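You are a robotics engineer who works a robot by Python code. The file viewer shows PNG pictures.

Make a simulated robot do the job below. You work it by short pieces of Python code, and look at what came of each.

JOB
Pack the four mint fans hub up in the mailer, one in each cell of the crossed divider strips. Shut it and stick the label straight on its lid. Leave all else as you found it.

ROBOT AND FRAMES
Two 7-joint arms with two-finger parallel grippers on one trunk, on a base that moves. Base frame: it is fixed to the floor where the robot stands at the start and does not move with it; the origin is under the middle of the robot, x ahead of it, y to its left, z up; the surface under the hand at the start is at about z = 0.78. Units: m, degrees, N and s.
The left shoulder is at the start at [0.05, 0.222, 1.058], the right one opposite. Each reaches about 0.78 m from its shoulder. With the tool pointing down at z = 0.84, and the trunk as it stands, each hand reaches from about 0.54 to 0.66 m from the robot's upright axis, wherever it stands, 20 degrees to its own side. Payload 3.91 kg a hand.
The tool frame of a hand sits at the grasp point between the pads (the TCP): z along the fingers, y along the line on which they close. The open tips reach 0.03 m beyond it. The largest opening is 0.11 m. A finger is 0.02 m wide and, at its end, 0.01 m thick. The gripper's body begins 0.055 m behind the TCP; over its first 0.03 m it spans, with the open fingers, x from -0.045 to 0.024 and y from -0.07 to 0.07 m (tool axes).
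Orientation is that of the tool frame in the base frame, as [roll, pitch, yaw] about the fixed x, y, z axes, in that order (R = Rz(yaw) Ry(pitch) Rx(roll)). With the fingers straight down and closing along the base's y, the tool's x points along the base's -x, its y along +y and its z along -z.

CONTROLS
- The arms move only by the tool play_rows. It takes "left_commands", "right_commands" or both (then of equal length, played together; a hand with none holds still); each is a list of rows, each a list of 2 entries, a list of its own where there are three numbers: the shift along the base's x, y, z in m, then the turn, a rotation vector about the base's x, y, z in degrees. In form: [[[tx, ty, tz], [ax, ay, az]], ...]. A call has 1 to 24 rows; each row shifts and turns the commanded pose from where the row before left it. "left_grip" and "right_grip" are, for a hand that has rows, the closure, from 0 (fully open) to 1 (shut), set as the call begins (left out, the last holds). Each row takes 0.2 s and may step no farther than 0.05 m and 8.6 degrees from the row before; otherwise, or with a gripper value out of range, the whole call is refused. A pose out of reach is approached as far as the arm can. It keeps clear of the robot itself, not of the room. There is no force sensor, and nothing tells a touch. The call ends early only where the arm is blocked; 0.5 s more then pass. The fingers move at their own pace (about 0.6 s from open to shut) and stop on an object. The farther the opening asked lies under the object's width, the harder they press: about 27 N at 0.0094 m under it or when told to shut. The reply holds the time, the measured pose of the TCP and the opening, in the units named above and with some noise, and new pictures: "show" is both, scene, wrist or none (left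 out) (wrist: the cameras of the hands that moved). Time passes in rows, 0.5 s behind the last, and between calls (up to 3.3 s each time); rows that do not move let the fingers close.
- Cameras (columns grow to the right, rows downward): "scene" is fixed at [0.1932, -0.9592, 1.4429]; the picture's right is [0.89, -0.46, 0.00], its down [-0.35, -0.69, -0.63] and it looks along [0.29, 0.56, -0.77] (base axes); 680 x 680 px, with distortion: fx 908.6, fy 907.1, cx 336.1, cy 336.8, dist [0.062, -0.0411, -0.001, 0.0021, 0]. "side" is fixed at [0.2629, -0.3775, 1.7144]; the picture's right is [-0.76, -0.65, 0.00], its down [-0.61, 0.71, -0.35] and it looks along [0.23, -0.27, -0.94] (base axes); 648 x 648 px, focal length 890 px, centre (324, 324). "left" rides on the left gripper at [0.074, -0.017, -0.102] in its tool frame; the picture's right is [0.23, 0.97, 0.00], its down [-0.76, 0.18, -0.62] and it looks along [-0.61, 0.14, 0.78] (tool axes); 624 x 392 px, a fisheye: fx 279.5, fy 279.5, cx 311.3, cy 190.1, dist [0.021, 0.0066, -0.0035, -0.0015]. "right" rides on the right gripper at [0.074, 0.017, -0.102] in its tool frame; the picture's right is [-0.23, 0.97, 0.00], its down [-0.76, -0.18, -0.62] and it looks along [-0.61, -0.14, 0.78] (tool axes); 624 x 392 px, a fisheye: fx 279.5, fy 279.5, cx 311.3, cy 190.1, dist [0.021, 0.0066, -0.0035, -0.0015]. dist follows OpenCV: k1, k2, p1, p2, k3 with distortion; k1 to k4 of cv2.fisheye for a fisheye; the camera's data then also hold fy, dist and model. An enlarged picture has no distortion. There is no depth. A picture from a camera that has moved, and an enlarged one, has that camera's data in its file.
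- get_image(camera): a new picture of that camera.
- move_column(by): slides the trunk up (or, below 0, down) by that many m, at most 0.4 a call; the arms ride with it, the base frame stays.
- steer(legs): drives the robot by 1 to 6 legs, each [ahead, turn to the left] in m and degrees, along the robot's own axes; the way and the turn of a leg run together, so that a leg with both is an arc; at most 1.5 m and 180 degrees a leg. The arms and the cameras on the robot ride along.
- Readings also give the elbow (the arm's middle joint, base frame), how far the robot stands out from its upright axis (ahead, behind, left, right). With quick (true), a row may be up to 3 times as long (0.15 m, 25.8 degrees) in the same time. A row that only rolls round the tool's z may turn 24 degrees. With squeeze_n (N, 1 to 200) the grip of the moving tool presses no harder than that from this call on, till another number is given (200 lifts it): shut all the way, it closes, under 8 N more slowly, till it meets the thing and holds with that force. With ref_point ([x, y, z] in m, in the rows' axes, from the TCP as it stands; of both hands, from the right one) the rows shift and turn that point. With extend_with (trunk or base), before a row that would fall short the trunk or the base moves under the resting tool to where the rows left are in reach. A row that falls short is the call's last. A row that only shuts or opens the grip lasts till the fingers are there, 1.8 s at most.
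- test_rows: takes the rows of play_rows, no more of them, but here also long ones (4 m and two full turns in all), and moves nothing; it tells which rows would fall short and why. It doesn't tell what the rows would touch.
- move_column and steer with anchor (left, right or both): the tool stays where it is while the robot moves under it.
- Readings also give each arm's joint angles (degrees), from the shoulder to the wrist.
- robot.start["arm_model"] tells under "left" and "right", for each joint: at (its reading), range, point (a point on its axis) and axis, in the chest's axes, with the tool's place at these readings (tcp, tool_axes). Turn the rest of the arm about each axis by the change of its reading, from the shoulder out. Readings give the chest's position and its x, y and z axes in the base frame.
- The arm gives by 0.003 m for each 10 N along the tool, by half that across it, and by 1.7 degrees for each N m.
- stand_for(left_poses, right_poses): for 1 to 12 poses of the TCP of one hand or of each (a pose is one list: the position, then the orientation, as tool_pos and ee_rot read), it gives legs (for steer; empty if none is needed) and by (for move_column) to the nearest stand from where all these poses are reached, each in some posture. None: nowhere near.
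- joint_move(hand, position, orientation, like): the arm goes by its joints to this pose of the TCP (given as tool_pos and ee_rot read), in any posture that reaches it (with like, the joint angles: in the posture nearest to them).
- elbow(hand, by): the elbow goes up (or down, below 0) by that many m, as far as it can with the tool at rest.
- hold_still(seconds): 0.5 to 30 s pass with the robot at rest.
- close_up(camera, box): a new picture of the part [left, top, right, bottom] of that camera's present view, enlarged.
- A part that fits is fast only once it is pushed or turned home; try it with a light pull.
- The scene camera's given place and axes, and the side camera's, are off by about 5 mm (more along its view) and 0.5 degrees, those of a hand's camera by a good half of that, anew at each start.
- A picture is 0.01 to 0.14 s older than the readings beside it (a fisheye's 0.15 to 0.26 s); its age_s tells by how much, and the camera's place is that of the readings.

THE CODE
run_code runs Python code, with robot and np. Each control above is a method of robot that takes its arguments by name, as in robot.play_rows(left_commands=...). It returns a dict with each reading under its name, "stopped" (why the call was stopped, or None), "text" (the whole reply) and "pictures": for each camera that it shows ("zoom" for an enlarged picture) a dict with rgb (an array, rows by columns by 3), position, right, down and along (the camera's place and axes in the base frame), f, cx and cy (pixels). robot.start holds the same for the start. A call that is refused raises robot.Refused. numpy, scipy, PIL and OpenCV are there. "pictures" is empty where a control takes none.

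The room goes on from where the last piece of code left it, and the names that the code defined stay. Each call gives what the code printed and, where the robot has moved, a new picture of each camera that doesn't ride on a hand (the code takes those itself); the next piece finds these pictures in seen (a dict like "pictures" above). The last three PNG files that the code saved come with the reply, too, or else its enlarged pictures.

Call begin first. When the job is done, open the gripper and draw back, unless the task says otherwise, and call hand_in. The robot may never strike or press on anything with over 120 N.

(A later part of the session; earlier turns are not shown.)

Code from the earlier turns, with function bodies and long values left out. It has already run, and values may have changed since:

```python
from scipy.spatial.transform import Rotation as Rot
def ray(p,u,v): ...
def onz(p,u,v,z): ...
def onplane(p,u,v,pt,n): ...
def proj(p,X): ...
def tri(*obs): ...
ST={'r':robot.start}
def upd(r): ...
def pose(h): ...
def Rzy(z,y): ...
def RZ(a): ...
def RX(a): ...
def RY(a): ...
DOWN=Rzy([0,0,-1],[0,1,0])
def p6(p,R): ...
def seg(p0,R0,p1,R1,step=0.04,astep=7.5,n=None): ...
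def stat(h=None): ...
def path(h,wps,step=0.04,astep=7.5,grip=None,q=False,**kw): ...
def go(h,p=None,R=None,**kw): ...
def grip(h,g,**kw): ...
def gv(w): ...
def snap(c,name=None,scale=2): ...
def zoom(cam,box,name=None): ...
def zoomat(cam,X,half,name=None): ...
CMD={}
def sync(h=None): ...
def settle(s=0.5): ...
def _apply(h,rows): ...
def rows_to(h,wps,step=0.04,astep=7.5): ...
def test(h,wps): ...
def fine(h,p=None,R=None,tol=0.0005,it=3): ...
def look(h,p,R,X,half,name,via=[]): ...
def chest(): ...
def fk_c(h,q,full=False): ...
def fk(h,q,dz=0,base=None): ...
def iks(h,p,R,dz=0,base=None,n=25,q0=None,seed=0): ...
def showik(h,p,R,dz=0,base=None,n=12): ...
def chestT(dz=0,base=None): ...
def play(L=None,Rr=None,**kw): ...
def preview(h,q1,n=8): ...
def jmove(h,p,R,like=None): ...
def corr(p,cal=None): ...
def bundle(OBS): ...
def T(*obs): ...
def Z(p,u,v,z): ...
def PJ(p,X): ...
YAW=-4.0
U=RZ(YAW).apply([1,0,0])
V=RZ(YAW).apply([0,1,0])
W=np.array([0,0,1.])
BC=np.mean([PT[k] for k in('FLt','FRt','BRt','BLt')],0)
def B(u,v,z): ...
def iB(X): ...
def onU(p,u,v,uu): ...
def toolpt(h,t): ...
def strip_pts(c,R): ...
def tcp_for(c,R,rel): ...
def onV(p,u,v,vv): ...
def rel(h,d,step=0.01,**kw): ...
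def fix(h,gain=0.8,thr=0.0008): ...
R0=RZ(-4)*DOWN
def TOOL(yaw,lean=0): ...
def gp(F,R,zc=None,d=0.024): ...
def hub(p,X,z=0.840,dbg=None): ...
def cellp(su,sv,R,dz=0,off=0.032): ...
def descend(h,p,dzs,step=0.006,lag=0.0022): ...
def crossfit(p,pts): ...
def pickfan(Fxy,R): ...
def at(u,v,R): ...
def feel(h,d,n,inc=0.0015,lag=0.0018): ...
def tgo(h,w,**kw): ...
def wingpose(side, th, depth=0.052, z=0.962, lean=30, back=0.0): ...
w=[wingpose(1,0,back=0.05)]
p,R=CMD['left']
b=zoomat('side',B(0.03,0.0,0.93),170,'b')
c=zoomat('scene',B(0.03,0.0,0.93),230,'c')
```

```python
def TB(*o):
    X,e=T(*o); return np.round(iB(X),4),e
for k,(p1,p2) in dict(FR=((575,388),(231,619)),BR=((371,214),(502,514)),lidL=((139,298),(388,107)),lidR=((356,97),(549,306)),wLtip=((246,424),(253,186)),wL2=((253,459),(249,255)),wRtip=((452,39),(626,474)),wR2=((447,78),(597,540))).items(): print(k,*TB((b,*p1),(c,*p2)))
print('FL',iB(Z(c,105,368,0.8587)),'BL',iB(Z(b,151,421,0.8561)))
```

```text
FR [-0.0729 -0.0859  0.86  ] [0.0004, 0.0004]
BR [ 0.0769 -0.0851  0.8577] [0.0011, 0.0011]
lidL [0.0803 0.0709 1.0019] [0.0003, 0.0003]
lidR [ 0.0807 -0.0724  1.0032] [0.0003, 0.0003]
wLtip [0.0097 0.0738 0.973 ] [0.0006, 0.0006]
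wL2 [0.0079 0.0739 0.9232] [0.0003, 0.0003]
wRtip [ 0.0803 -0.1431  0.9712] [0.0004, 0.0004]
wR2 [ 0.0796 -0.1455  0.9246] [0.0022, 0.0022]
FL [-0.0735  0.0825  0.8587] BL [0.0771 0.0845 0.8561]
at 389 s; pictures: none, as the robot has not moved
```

```python
def setframe(FL,FR,BR=None,BL=None):
    """corners in world coordinates (outer top corners)"""
    global YAW,U,V,BC,R0
    nom=np.array([[-0.0749,0.0845],[-0.0749,-0.0845],[0.0749,-0.0845],[0.0749,0.0845]])
    P=[FL,FR,BR,BL];i=[k for k in range(4) if P[k] is not None]
    Q=np.array([P[k][:2] for k in i]);N=nom[i]
    qc,nc=Q.mean(0),N.mean(0);Q0,N0=Q-qc,N-nc
    ang=np.arctan2((N0[:,0]*Q0[:,1]-N0[:,1]*Q0[:,0]).sum(),(N0*Q0).sum())
    YAW=float(np.degrees(ang));U=RZ(YAW).apply([1,0,0]);V=RZ(YAW).apply([0,1,0])
    BC=np.r_[qc,0]-U*nc[0]-V*nc[1];R0=RZ(YAW)*DOWN
    print('box',BC,'yaw %.2f'%YAW,'res',np.round([1000*np.linalg.norm(iB(np.r_[q,0])[:2]-n) for q,n in zip(Q,N)],1))
BC0=BC.copy()
setframe(Z(c,105,368,0.8587),T((b,575,388),(c,231,619))[0],T((b,371,214),(c,502,514))[0],Z(b,151,421,0.8561))
tgo('left',[([0.36,-0.33,1.0],TOOL(-20,15))])
w=[wingpose(-1,0,back=0.05)]
test('right',w+[wingpose(-1,t) for t in (0,30,60,90,120,135)])
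tgo('right',[([0.40,-0.90,1.03],TOOL(50,20))]+w,grip=gv(0.03)); settle(); stat('right')
a=zoomat('right',B(0.0735,-0.11,0.96),130,'a')
```

```text
box [ 0.4242 -0.614   0.    ] yaw -3.72 res [0.6 0.3 0.3 1. ]
left at [ 0.3605 -0.3286  0.9997] err [ 0.5  1.4 -0.3] mm, 0.3 deg, open 0.0303
every row is in reach
right at [ 0.4872 -0.7778  1.0252] err [0.0793 0.6487 0.8462] mm, 0.2 deg, open 0.0304
right [0.4872, -0.7779, 1.025] [179.8, 29.9, -94.0] open 0.0304 q [72.9, 38.5, -62.5, 80.4, 96.8, -84.5, -49.5] el [0.2391, -1.0184, 1.1285]
at 394 s; pictures: scene, side, a.png
```

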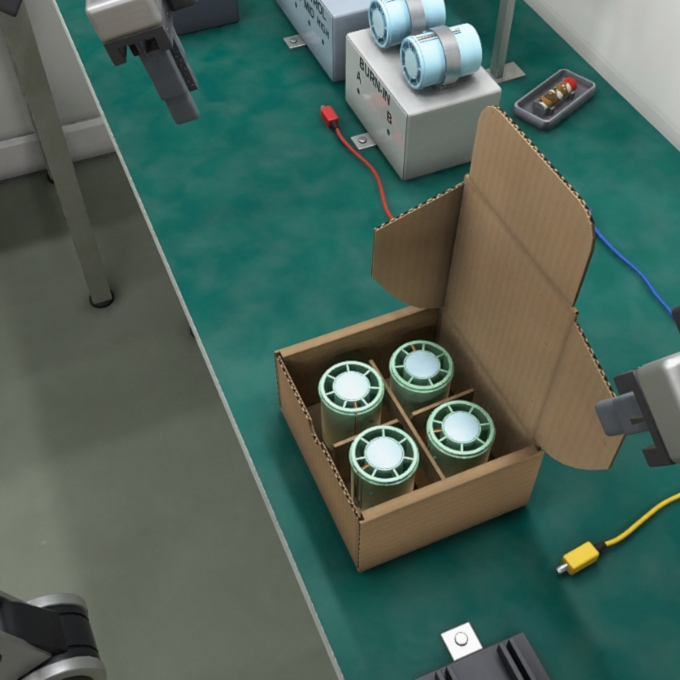

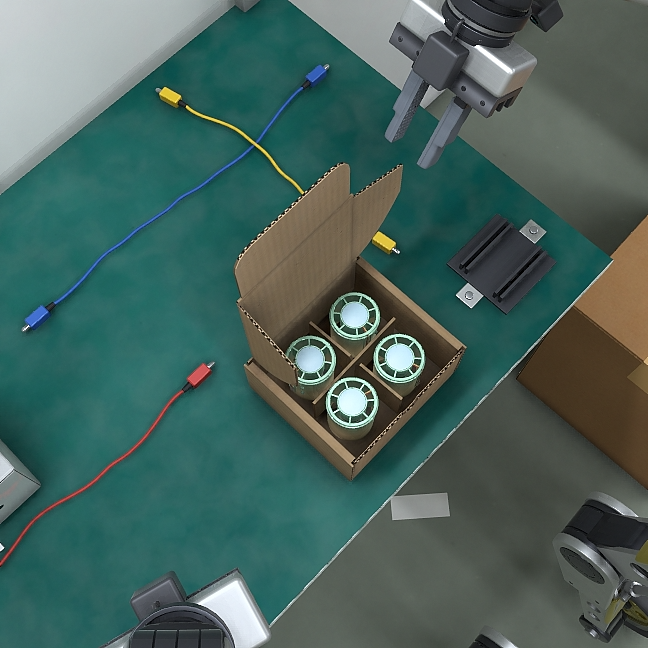

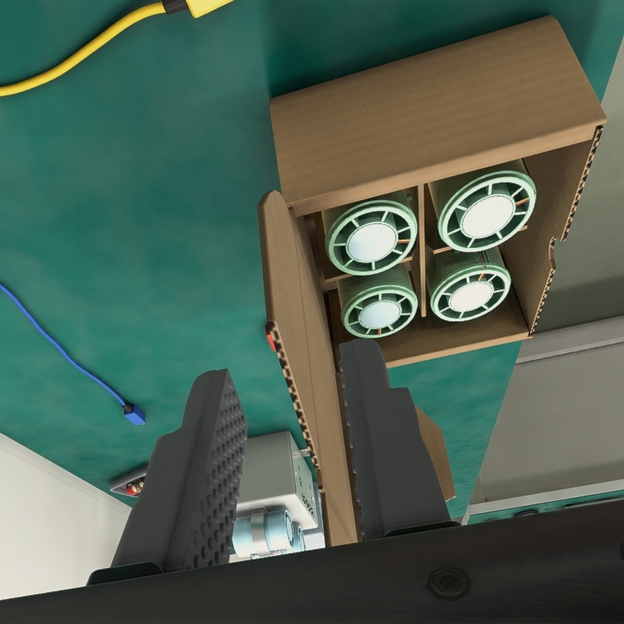

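```python
go('right',*wingpose(-1,0),step=0.012); grip('right',gv(0.0055),squeeze_n=8); settle()
path('right',[wingpose(-1,t) for t in np.arange(6,91,6)],astep=8); settle(1.5); stat('right')
a=zoomat('side',B(0.03,0.0,0.93),170,'a')
grip('right',gv(0.05)); p,R=CMD['right']; go('right',p-R.apply([0,0,0.065]),step=0.012)
tgo('right',[([0.30,-0.90,1.03],TOOL(10,15))]); settle()
b=zoomat('side',B(0.03,0.0,0.93),170,'b'); c=zoomat('scene',B(0.03,0.0,0.93),230,'c')
```

```text
right at [ 0.4877 -0.7548  0.9823] err [-1.0442 -1.2985  1.2474] mm, 0.3 deg, open 0.0304
right opening 0.0076
right at [ 0.4285 -0.6859  0.9805] err [-1.4684  0.6433 -0.5526] mm, 0.3 deg, open 0.005
right [0.4285, -0.686, 0.9809] [179.9, 30.3, 176.2] open 0.005 q [66.7, 24.6, -73.0, 111.2, 42.1, -98.3, 77.4] el [0.2636, -0.9531, 1.0825]
right opening 0.0504
right at [ 0.3984 -0.6855  1.0375] err [ 0.863  -1.0673  0.1558] mm, 0.3 deg, open 0.0503
right at [ 0.2988 -0.8974  1.0305] err [-1.2  2.6  0.5] mm, 0.3 deg, open 0.0503
at 408 s; pictures: scene, side, a.png, b.png, c.png
```

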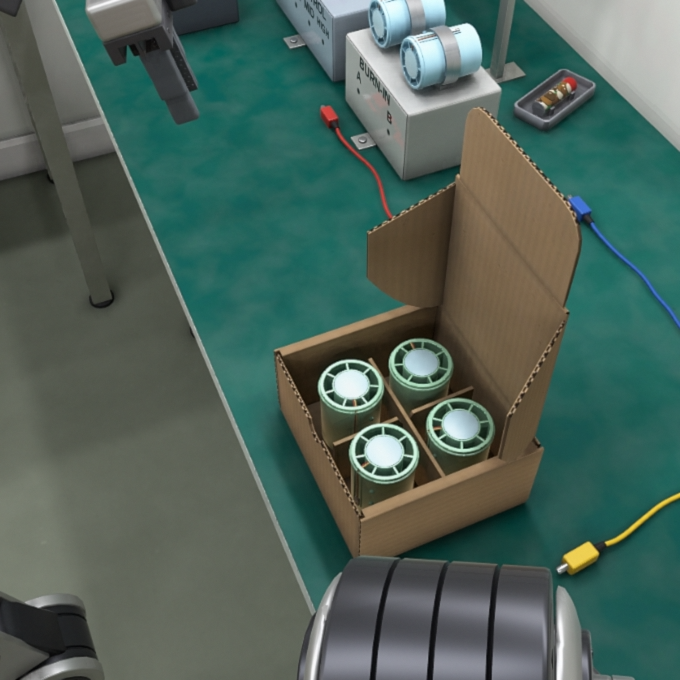

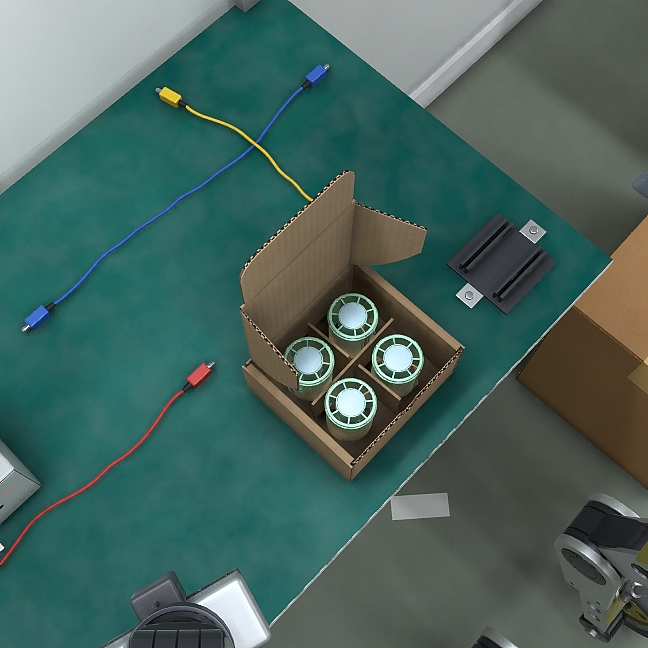

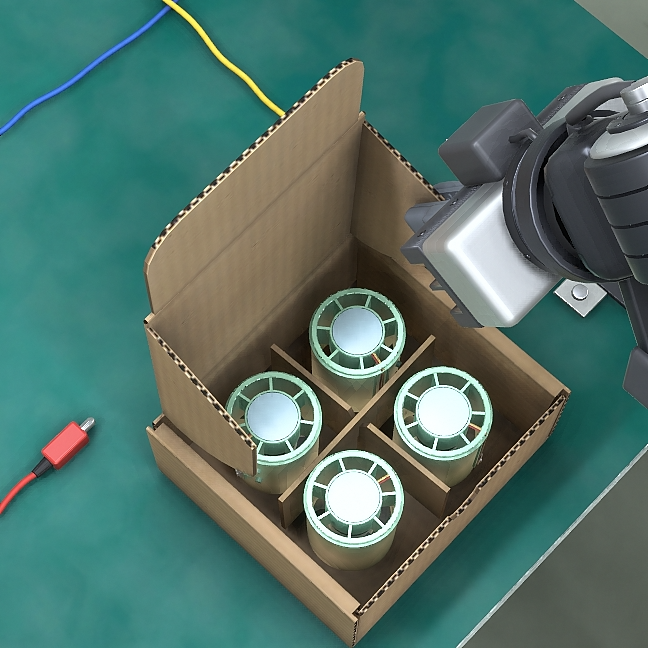

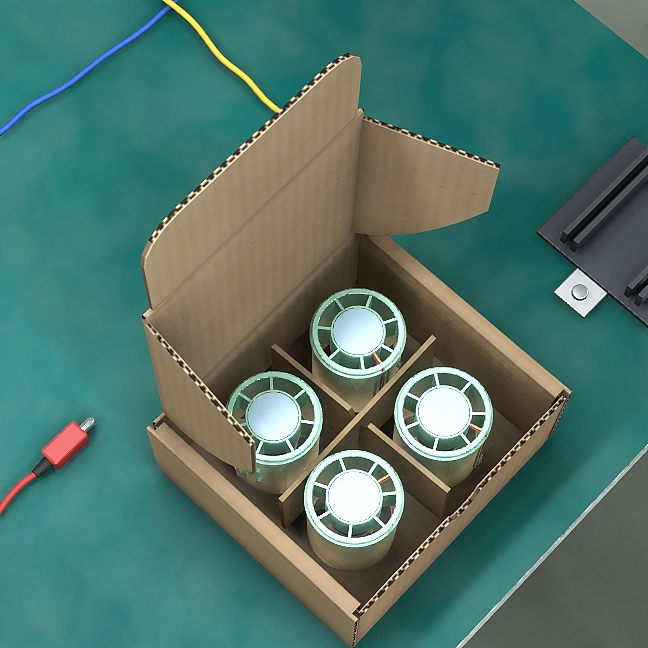

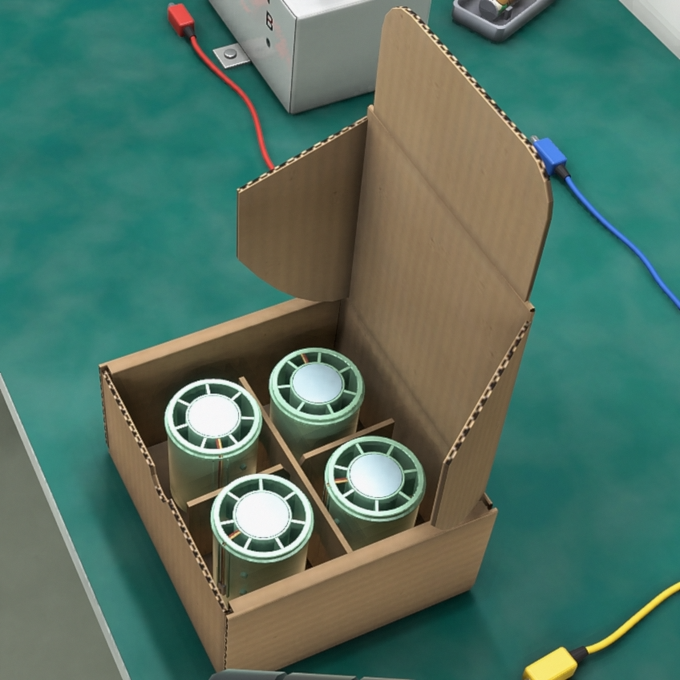

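```python
setframe(T((b,358,617),(c,100,368))[0],T((b,571,392),(c,226,615))[0],Z(c,497,510,0.8565),Z(b,147,428,0.8561))
for k,(p1,p2) in dict(lidL=((146,316),(370,108)),lidR=((361,113),(532,309)),wLtip=((253,440),(239,190)),wRtip=((499,166),(445,459)),wRroot=((366,119),(528,322)),wLroot=((148,323),(366,120))).items(): print(k,*TB((b,*p1),(c,*p2)))
```

```text
box [ 0.4252 -0.6122  0.    ] yaw -3.08 res [1.5 1.5 0.6 1.2]
lidL [0.0719 0.0713 1.0015] [0.0001, 0.0001]
lidR [ 0.0717 -0.0724  1.0011] [0.0007, 0.0007]
wLtip [0.0028 0.0742 0.9708] [0.0001, 0.0001]
wRtip [ 0.0121 -0.1089  0.972 ] [0.0, 0.0]
wRroot [ 0.0698 -0.0741  0.9952] [0.0007, 0.0007]
wLroot [0.071  0.0716 0.994 ] [0.0002, 0.0002]
at 408 s; pictures: none, as the robot has not moved
```

```python
HU,HZ,LL,FLN=0.0733,0.859,0.1435,0.073
def RV_(a): return Rot.from_rotvec(-V*np.radians(a))   # closing rotation
def hinge(): return B(HU,0,HZ)
def crease(al,v=0): return hinge()+V*v+RV_(al).apply(W)*LL
def flapfork(phi,al=0.5,c=0.057,v=0.012,back=0.0,lean=38):
    Q=RV_(al+phi);R=Q*TOOL(YAW-90,lean)
    return crease(al,v)+Q.apply(W)*c-R.apply([0,0,0.022+back]),R
w=[flapfork(0,back=0.05)]
test('left',[([0.42,-0.40,1.10],TOOL(-70,25))]+w+[flapfork(t) for t in (0,30,60,85,108)]+[flapfork(108,back=0.05)])
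tgo('left',[([0.42,-0.40,1.10],TOOL(-70,25))]+w,grip=gv(0.03)); settle(); stat('left')
a=zoomat('left',crease(0)+W*.06,130,'a')
```

```text
every row is in reach
left at [ 0.4995 -0.5583  1.1182] err [0.2996 1.4998 1.973 ] mm, 0.1 deg, open 0.0303
left [0.4998, -0.5585, 1.1179] [179.4, 37.7, 86.6] open 0.0303 q [89.4, 31.8, -74.2, 74.7, 113.1, -78.9, -48.1] el [0.2891, -0.2612, 1.195]
at 412 s; pictures: scene, side, a.png
```

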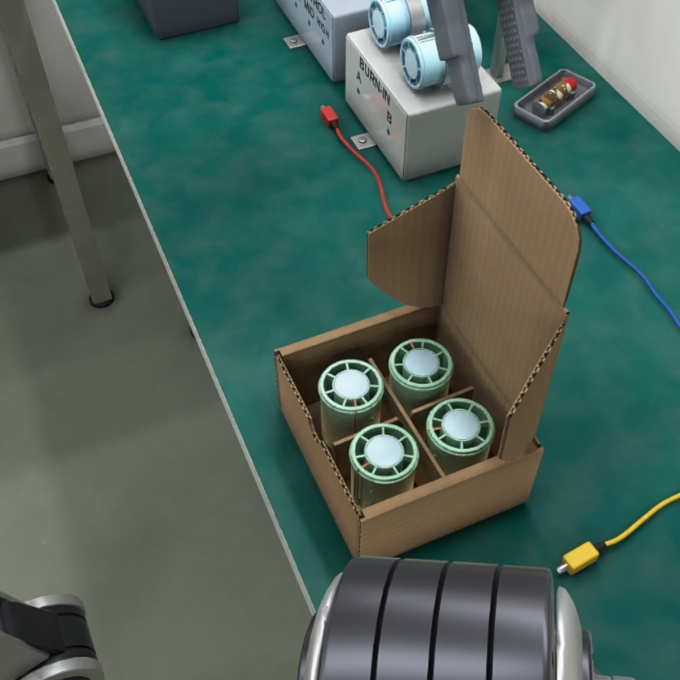

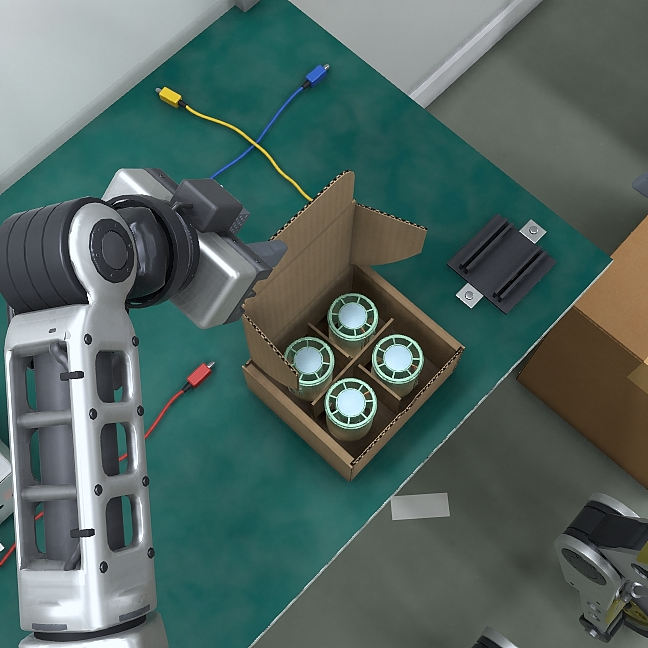

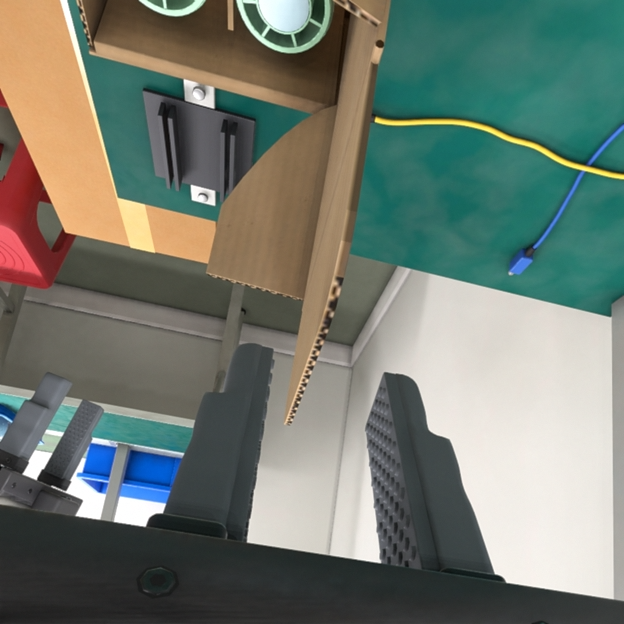

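```python
go('left',*flapfork(0),step=0.012); grip('left',gv(0.0062),squeeze_n=8); settle()
path('left',[flapfork(t) for t in np.arange(6,61,6)],astep=8); settle()
a=zoomat('scene',B(0.03,0.0,0.96),200,'a')
path('left',[flapfork(t) for t in np.arange(66,91,6)],astep=8); settle(); stat('left')
b=zoomat('scene',B(0.03,0.0,0.96),200,'b')
```

```text
left at [ 0.4974 -0.5906  1.0769] err [-0.489  -0.0431  0.0721] mm, 0.3 deg, open 0.0303
left opening 0.0083
left at [ 0.4316 -0.5853  1.0398] err [-2.3314  1.814   0.7005] mm, 0.1 deg, open 0.0065
left at [ 0.4226 -0.5853  1.0048] err [-1.7108  1.2961  2.9542] mm, 0.2 deg, open 0.0061
left [0.4243, -0.584, 1.0031] [89.5, 0.0, 49.0] open 0.0061 q [33.0, 45.5, -65.3, 120.5, -39.9, -26.6, -2.6] el [0.1561, -0.1991, 1.006]
at 420 s; pictures: scene, side, a.png, b.png
```

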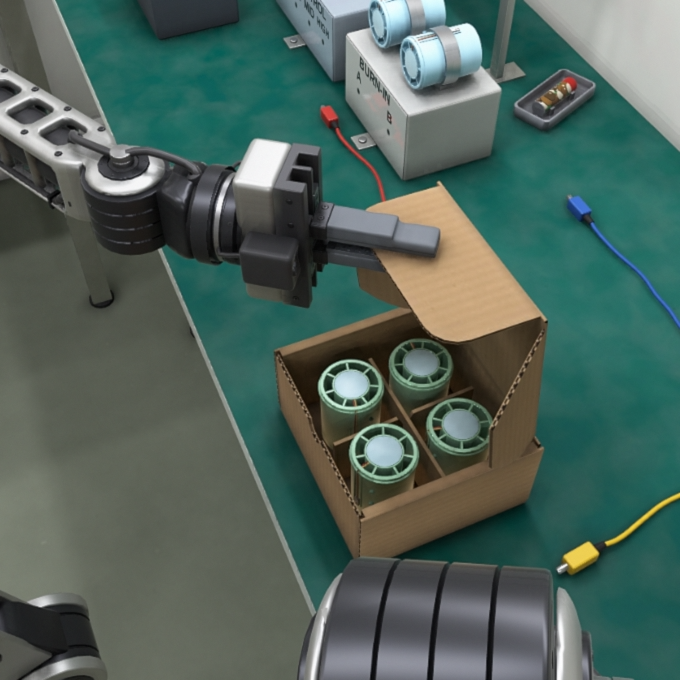

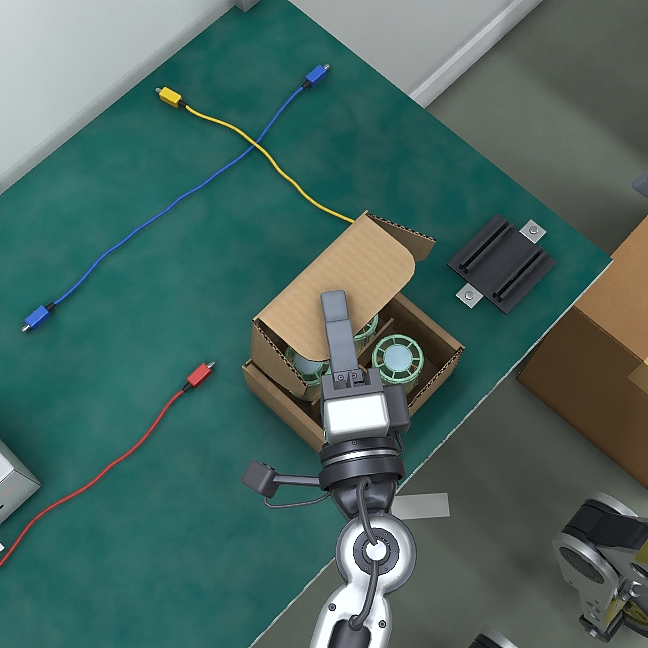

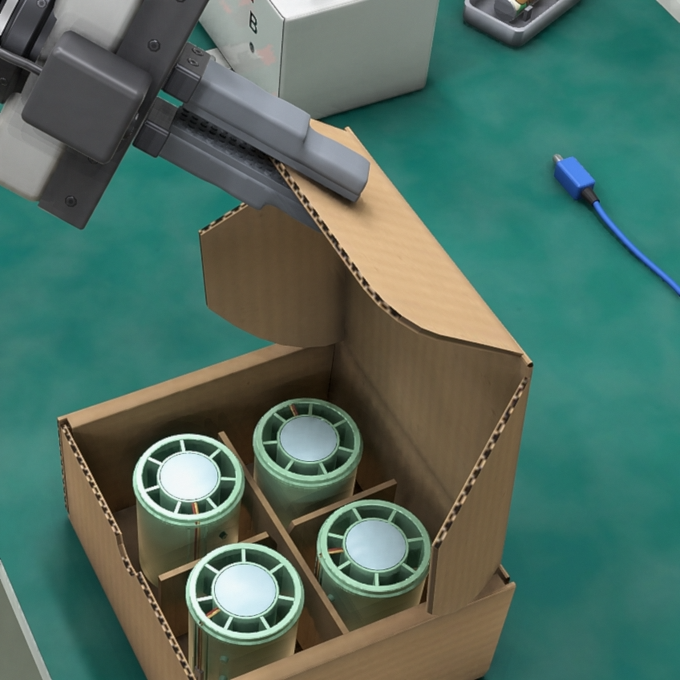

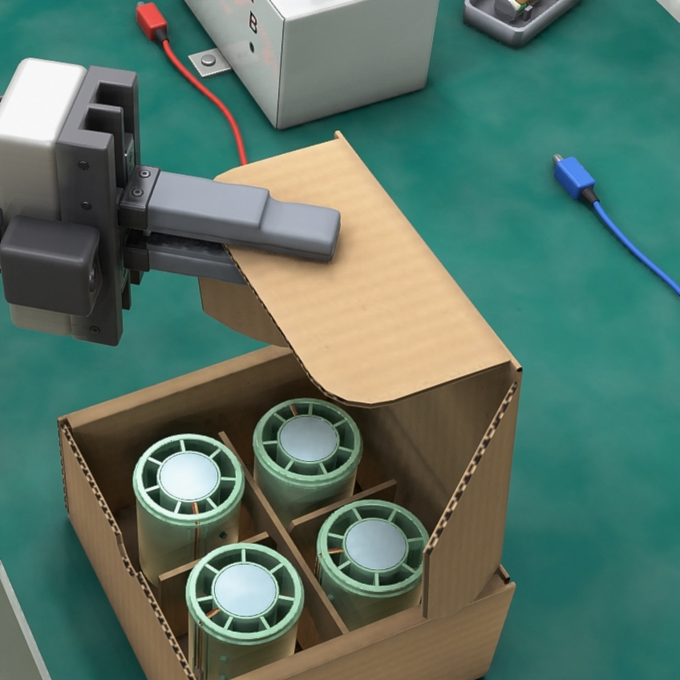

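```python
sd=snap('side')
def alpha(X):
    d=np.array(X)-hinge(); return np.degrees(np.arctan2(-d@U,d@W)),np.hypot(d@U,d@W)
for o in [((sd,254,319),(b,338,134)),((sd,364,212),(b,519,369))]:
    X,e=T(*o); print(iB(X),e,alpha(X))
path('left',[flapfork(90-5,al=5.5,c=0.052)]+[flapfork(t,al=5.5,c=0.052) for t in np.arange(89,106,4)],astep=8); settle(1.0); stat('left')
b=zoomat('scene',B(0.03,0.0,0.96),200,'b'); a=zoomat('side',B(0.03,0.0,0.96),130,'a')
```

```text
[0.057  0.0711 1.0007] [0.0001, 0.0001] (np.float64(6.559116864651945), np.float64(0.14258530937865643))
[ 0.0582 -0.0712  0.998 ] [0.0001, 0.0001] (np.float64(6.202768051493279), np.float64(0.13979460268098876))
left at [ 0.4202 -0.5836  0.9798] err [-1.0018  2.8288  2.2427] mm, 0.5 deg, open 0.0063
left [0.4203, -0.5836, 0.9798] [73.1, -12.5, 50.9] open 0.0064 q [18.4, 37.3, -55.7, 107.3, -111.4, -23.6, 42.8] el [0.1193, -0.2294, 0.9582]
at 423 s; pictures: scene, side, b.png, a.png
```

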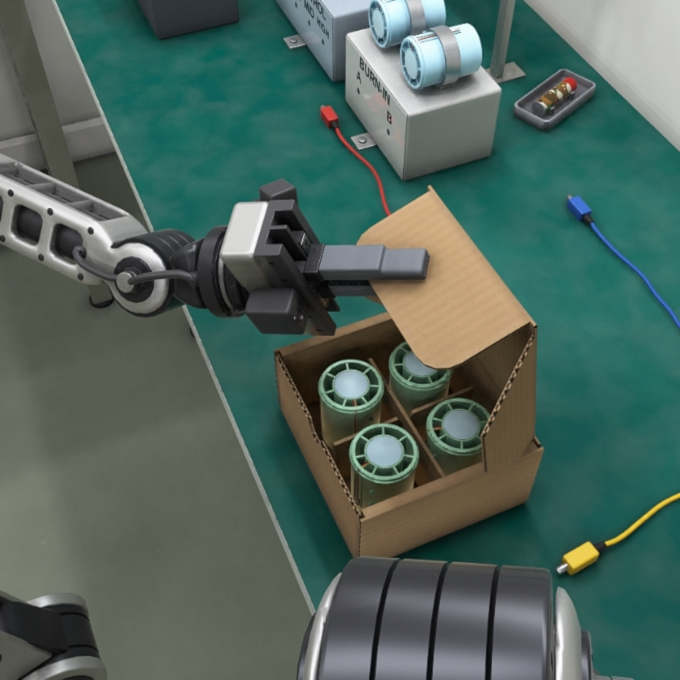

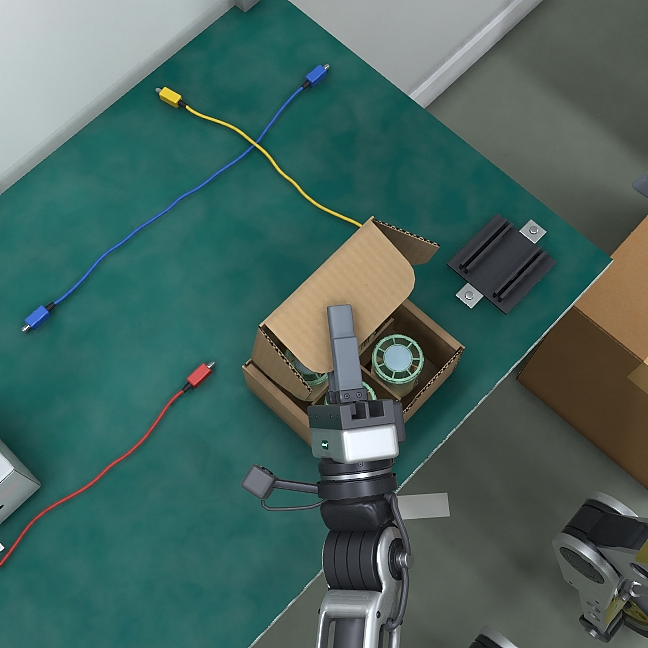

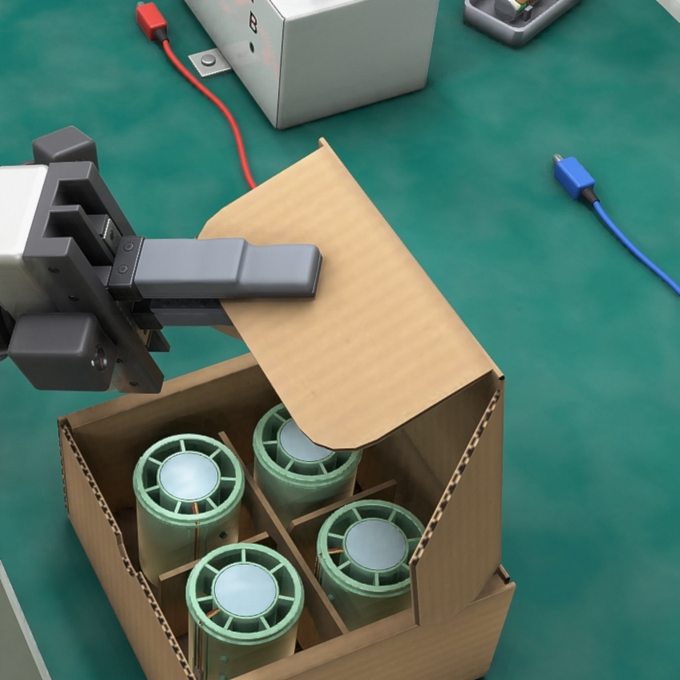

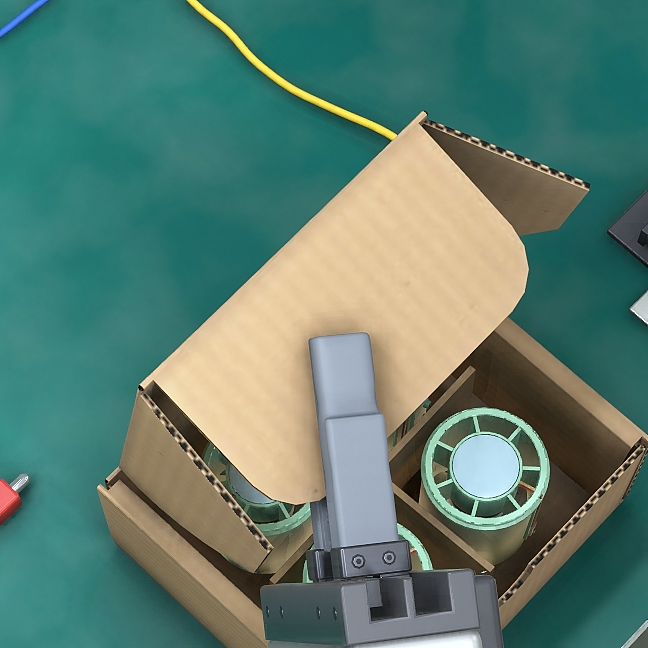

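```python
def circ(p,u,v,cen,r,ref):
    """angle (deg from upright, toward the robot) of the point on a line parallel to V at radius r about cen, seen at pixel; nearest ref"""
    o,d=ray(corr(p),u,v);o2=np.array([(o-cen)@U,(o-cen)@W]);d2=np.array([d@U,d@W]);d2/=np.linalg.norm(d2)
    bq=o2@d2;disc=bq*bq-(o2@o2-r*r)
    if disc<0: return None
    an=[np.degrees(np.arctan2(-(o2+d2*t)[0],(o2+d2*t)[1]))%360 for t in(-bq-np.sqrt(disc),-bq+np.sqrt(disc))]
    an=[x-360 if x>270 else x for x in an]
    return min(an,key=lambda x:abs(x-ref))
X1,e=T((a,140,388),(b,323,141));X2,e2=T((a,423,114),(b,501,376));print(alpha(X1),alpha(X2),e,e2)
al=alpha((X1+X2)/2)[0]; cr=(X1+X2)/2
print(circ(a,450,372,cr,0.073,108),circ(b,270,388,cr,0.073,108),al)
```

```text
(np.float64(9.461250213210128), np.float64(0.14089582297954348)) (np.float64(9.8193670756396), np.float64(0.14273921990472044)) [0.0006, 0.0006] [0.0001, 0.0001]
104.35090287839687 None 9.641472382278641
at 423 s; pictures: none, as the robot has not moved
```

```python
path('left',[flapfork(t,al=9,c=0.047) for t in (103,106,109)],astep=8); settle(1.0); stat('left')
a=zoomat('side',B(0.03,0.0,0.96),130,'a')
path('left',[flapfork(t,al=7,c=0.052) for t in np.arange(102,71,-6)],astep=8)
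grip('left',gv(0.025)); p,R=CMD['left']; go('left',p-R.apply([0,0,0.07]),step=0.012)
tgo('left',[([0.36,-0.36,1.03],TOOL(-45,40))]); settle(); stat('left')
b=zoomat('scene',B(0.03,0.0,0.94),200,'b'); c=zoomat('side',B(0.03,0.0,0.93),150,'c')
```

```text
left at [ 0.4201 -0.5853  0.9728] err [-0.5479  1.0989  2.2708] mm, 0.4 deg, open 0.0063
left [0.4198, -0.5853, 0.9725] [67.0, -16.6, 52.5] open 0.0061 q [22.3, 37.1, -62.0, 101.5, -121.2, -33.6, 48.8] el [0.131, -0.231, 0.963]
left at [ 0.4143 -0.5845  1.0148] err [-0.0603  1.5605  0.1396] mm, 0.5 deg, open 0.0058
left opening 0.0247
left at [ 0.3628 -0.538   1.0264] err [0.1921 2.1159 1.2145] mm, 0.2 deg, open 0.0247
Traceback (most recent call last):
  File "code77", line 6, in <module>
    tgo('left',[([0.36,-0.36,1.03],TOOL(-45,40))]); settle(); stat('left')
    ~~~^^^^^^^^^^^^^^^^^^^^^^^^^^^^^^^^^^^^^^^^^^^
  File "code55", line 9, in tgo
    if 'every row is in reach' not in t: raise RuntimeError(t)
                                         ^^^^^^^^^^^^^^^^^^^^^
RuntimeError: left hand would fall short: row 1 (row 1: joint 4 at its end (1 is at the shoulder); short by 0.136 m and 68.0 degrees; another posture of the arm reaches the last pose; with extend_with the robot looks for a place from which the rows are in reach)
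at 429 s; pictures: scene, side, a.png
```

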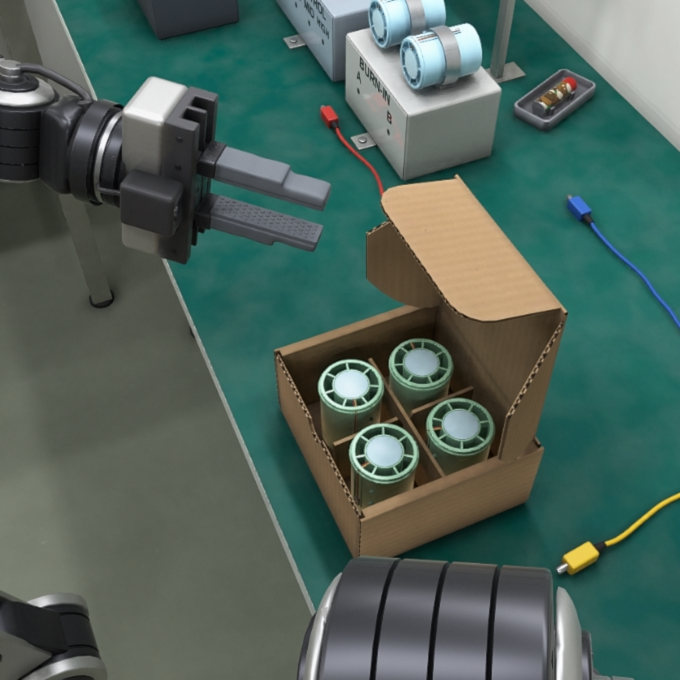

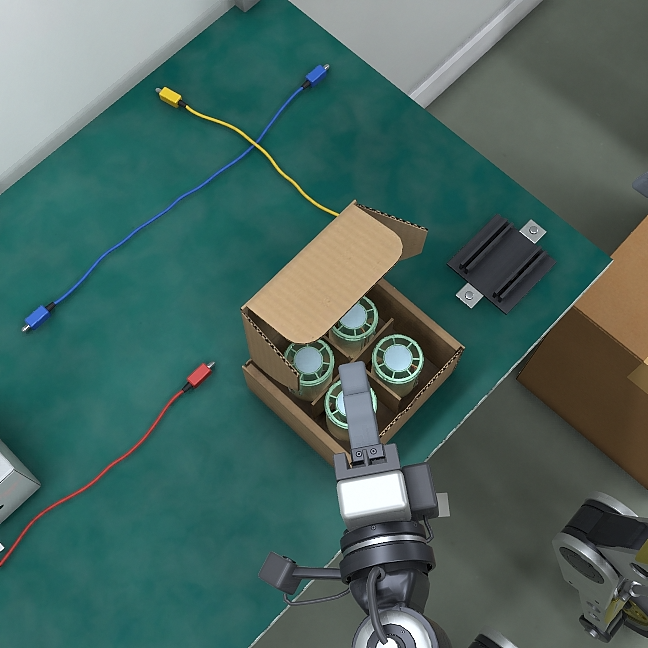

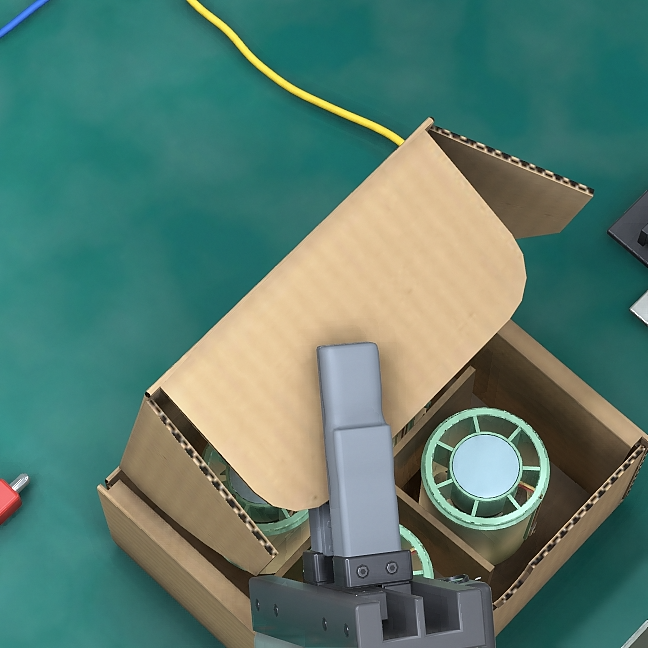

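```python
r=upd(robot.steer(legs=[[-0.08,0]]));print(r['stopped']);settle();sync();stat();print(ST['r']['robot x, y, heading'])
tgo('left',[([0.33,-0.47,1.03],RV_(45)*TOOL(YAW-90,38)),([0.33,-0.36,1.02],TOOL(-50,30))]); settle(); stat('left')
b=zoomat('scene',B(0.03,0.0,0.94),200,'b'); c=zoomat('side',B(0.03,0.0,0.93),150,'c')
```

```text
None
left [0.2826, -0.5369, 1.0255] [98.6, 6.8, 49.6] open 0.0247 q [29.4, 61.3, -61.0, 139.5, -17.1, -32.3, -11.2] el [0.0397, -0.1425, 1.0545]
right [0.2188, -0.8955, 1.0288] [-179.7, 15.2, -170.3] open 0.0503 q [67.9, 78.8, -60.3, 137.1, 82.0, -87.9, 45.1] el [-0.0051, -1.1269, 1.1708]
[-0.1153, -0.611, -1.9]
left at [ 0.3296 -0.3601  1.0206] err [-0.4 -0.1  0.6] mm, 0.2 deg, open 0.0247
left [0.3294, -0.36, 1.0204] [-179.8, 30.1, 130.0] open 0.0247 q [73.9, 76.1, -72.5, 116.5, 92.3, -63.7, -9.5] el [0.0401, -0.1105, 1.168]
at 434 s; pictures: scene, side, b.png, c.png
```

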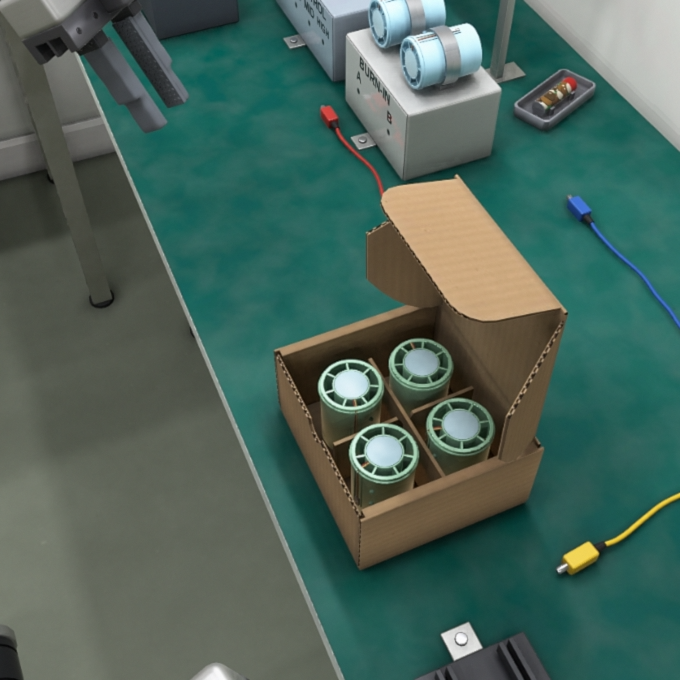

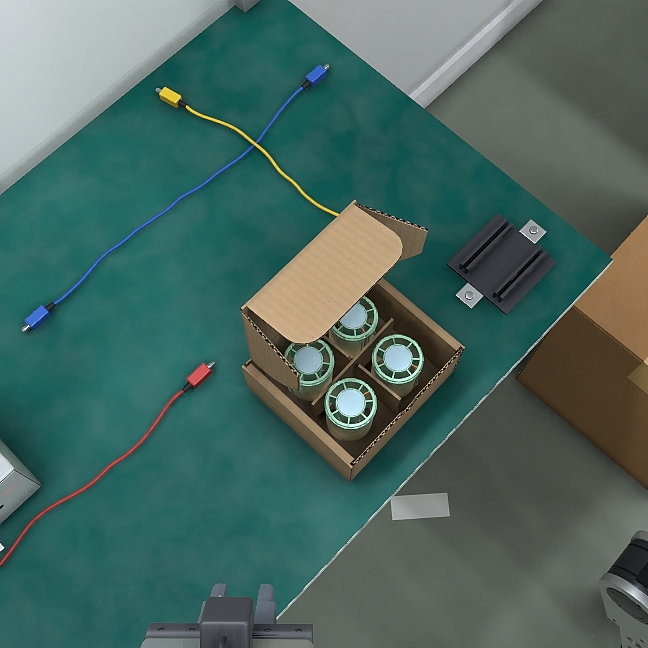

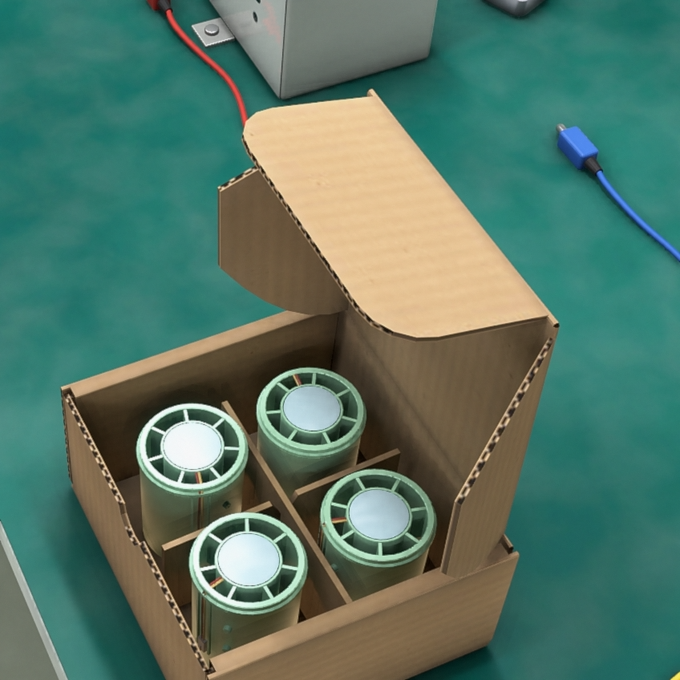

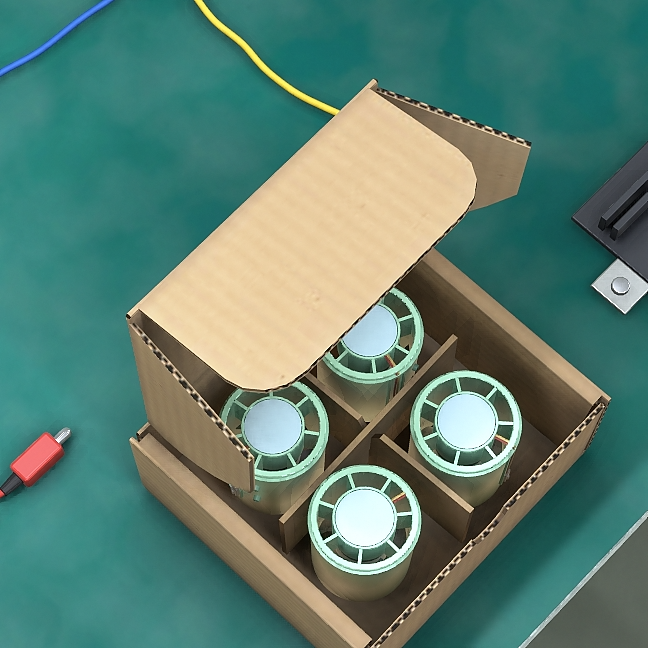

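```python
X1,e=T((c,129,317),(b,371,92));X2,e2=T((c,374,82),(b,556,324));print(alpha(X1),alpha(X2),e,e2)
cr=(X1+X2)/2; print('flap abs',circ(b,315,250,cr,0.073,70),circ(c,380,298,cr,0.073,70))
print('wR',TB((c,530,145),(b,458,500)),'wL',TB((c,251,460),(b,220,188)))
print('FR',TB((c,610,399),(b,209,677)),'BR',iB(Z(b,519,554,0.8565)),'BL',iB(Z(c,129,440,0.8561)),'FL',iB(Z(b,62,389,0.8587)))
def wing2(side,th,al,depth=0.054,s=0.098,lean=40,back=0.0):
    d=-U*np.sin(np.radians(th))+side*V*np.cos(np.radians(th))
    R=TOOL(YAW+side*(th-90),lean)
    p=V*side*0.0718+W*s+d*depth-R.apply([0,0,0.022+back]);Q=RV_(al)
    return hinge()+Q.apply(p),Q*R
w=[([0.36,-0.83,1.03],TOOL(25,30)),wing2(-1,58,0.5,back=0.05)]
test('right',w+[wing2(-1,58,0.5),wing2(-1,94,0),wing2(-1,94,15),wing2(-1,94,30),wing2(-1,94,47),wing2(-1,94,47,back=0.05)])
tgo('right',w,grip=gv(0.03)); settle(); stat('right')
a=zoomat('right',B(0.03,-0.09,0.95),130,'a')
```

```text
(np.float64(0.802176786629814), np.float64(0.14185622265707312)) (np.float64(0.9985270987447927), np.float64(0.14260741245774392)) [0.0007, 0.0007] [0.0002, 0.0002]
flap abs 78.44812500116565 79.1931991130181
wR (array([ 0.0117, -0.1094,  0.9699]), [0.0002, 0.0002]) wL (array([0.0018, 0.0754, 0.9688]), [0.0008, 0.0008])
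FR (array([-0.0756, -0.0842,  0.8587]), [0.0002, 0.0002]) BR [ 0.0758 -0.0846  0.8565] BL [0.0761 0.0856 0.8561] FL [-0.075   0.0841  0.8587]
every row is in reach
right at [ 0.4034 -0.7361  1.0142] err [-2.047   0.1838  2.7928] mm, 0.2 deg, open 0.0313
right [0.4036, -0.7363, 1.0143] [-179.6, 40.4, -150.7] open 0.0324 q [66.2, 42.4, -66.0, 109.4, 54.6, -68.1, 32.7] el [0.1394, -1.0314, 1.1042]
at 437 s; pictures: scene, side, a.png
```

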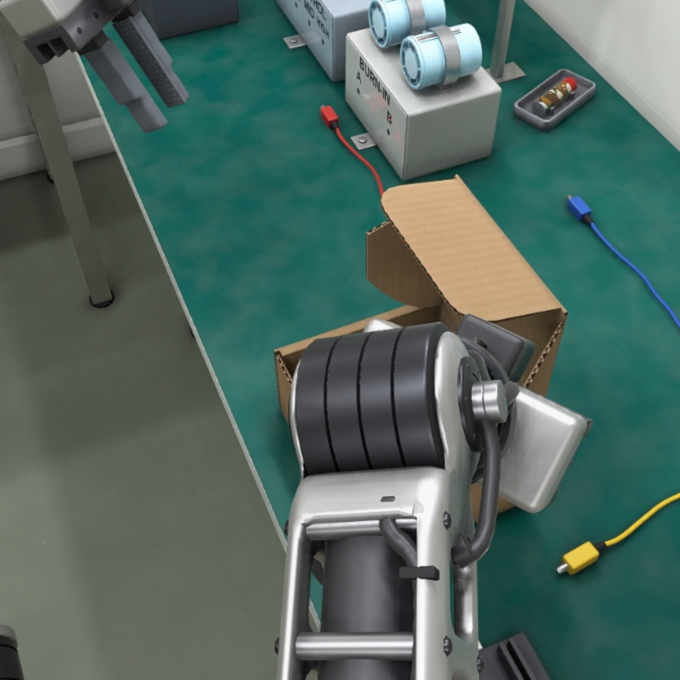

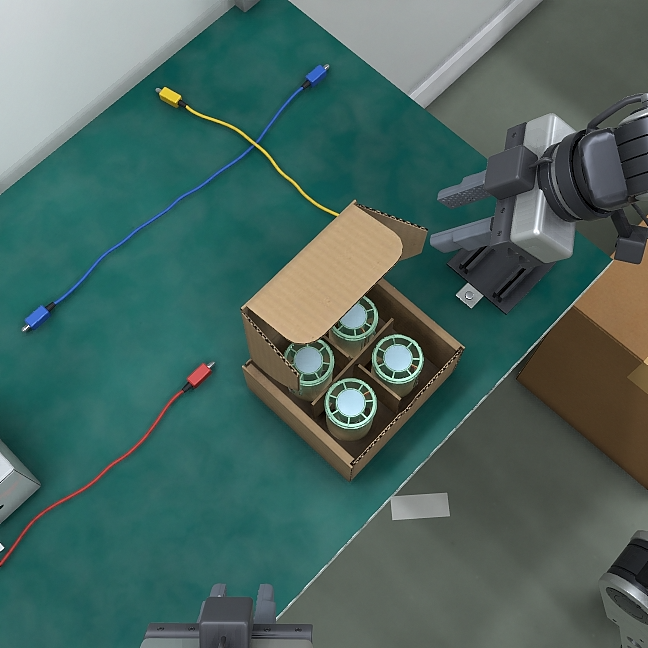

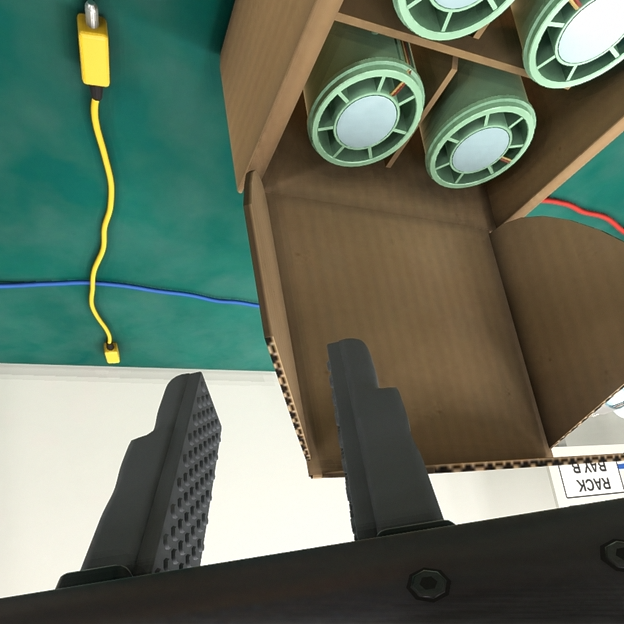

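```python
go('right',*wing2(-1,58,0.5),step=0.012); grip('right',gv(0.006),squeeze_n=8); settle()
path('right',[wing2(-1,t,0.5) for t in np.arange(63,94,5)],astep=8); settle()
a=zoomat('right',B(0.04,-0.07,0.90),110,'a')
grip('right',1.0,squeeze_n=3); settle()
path('right',[wing2(-1,93,t) for t in np.arange(4,25,4)],astep=8); settle(); stat('right')
b=zoomat('right',B(0.03,-0.05,0.88),130,'b'); c=zoomat('left',B(0.03,0.06,0.88),70,'c')
```

```text
right at [ 0.4342 -0.7217  0.973 ] err [ 0.2885 -0.9399 -0.3443] mm, 0.2 deg, open 0.0307
right opening 0.0093
right at [ 0.4266 -0.6805  0.9734] err [0.8014 0.0903 0.1452] mm, 0.3 deg, open 0.0074
right opening 0.0023
right at [ 0.3862 -0.6788  0.9401] err [ 0.176  -0.3508  3.8542] mm, 0.4 deg, open 0.0023
right [0.3862, -0.6786, 0.9401] [177.3, 64.2, 171.4] open 0.0023 q [54.3, 23.6, -84.3, 108.5, -7.8, -87.4, 88.4] el [0.1523, -0.9439, 1.0246]
at 447 s; pictures: scene, side, a.png, b.png, c.png
```

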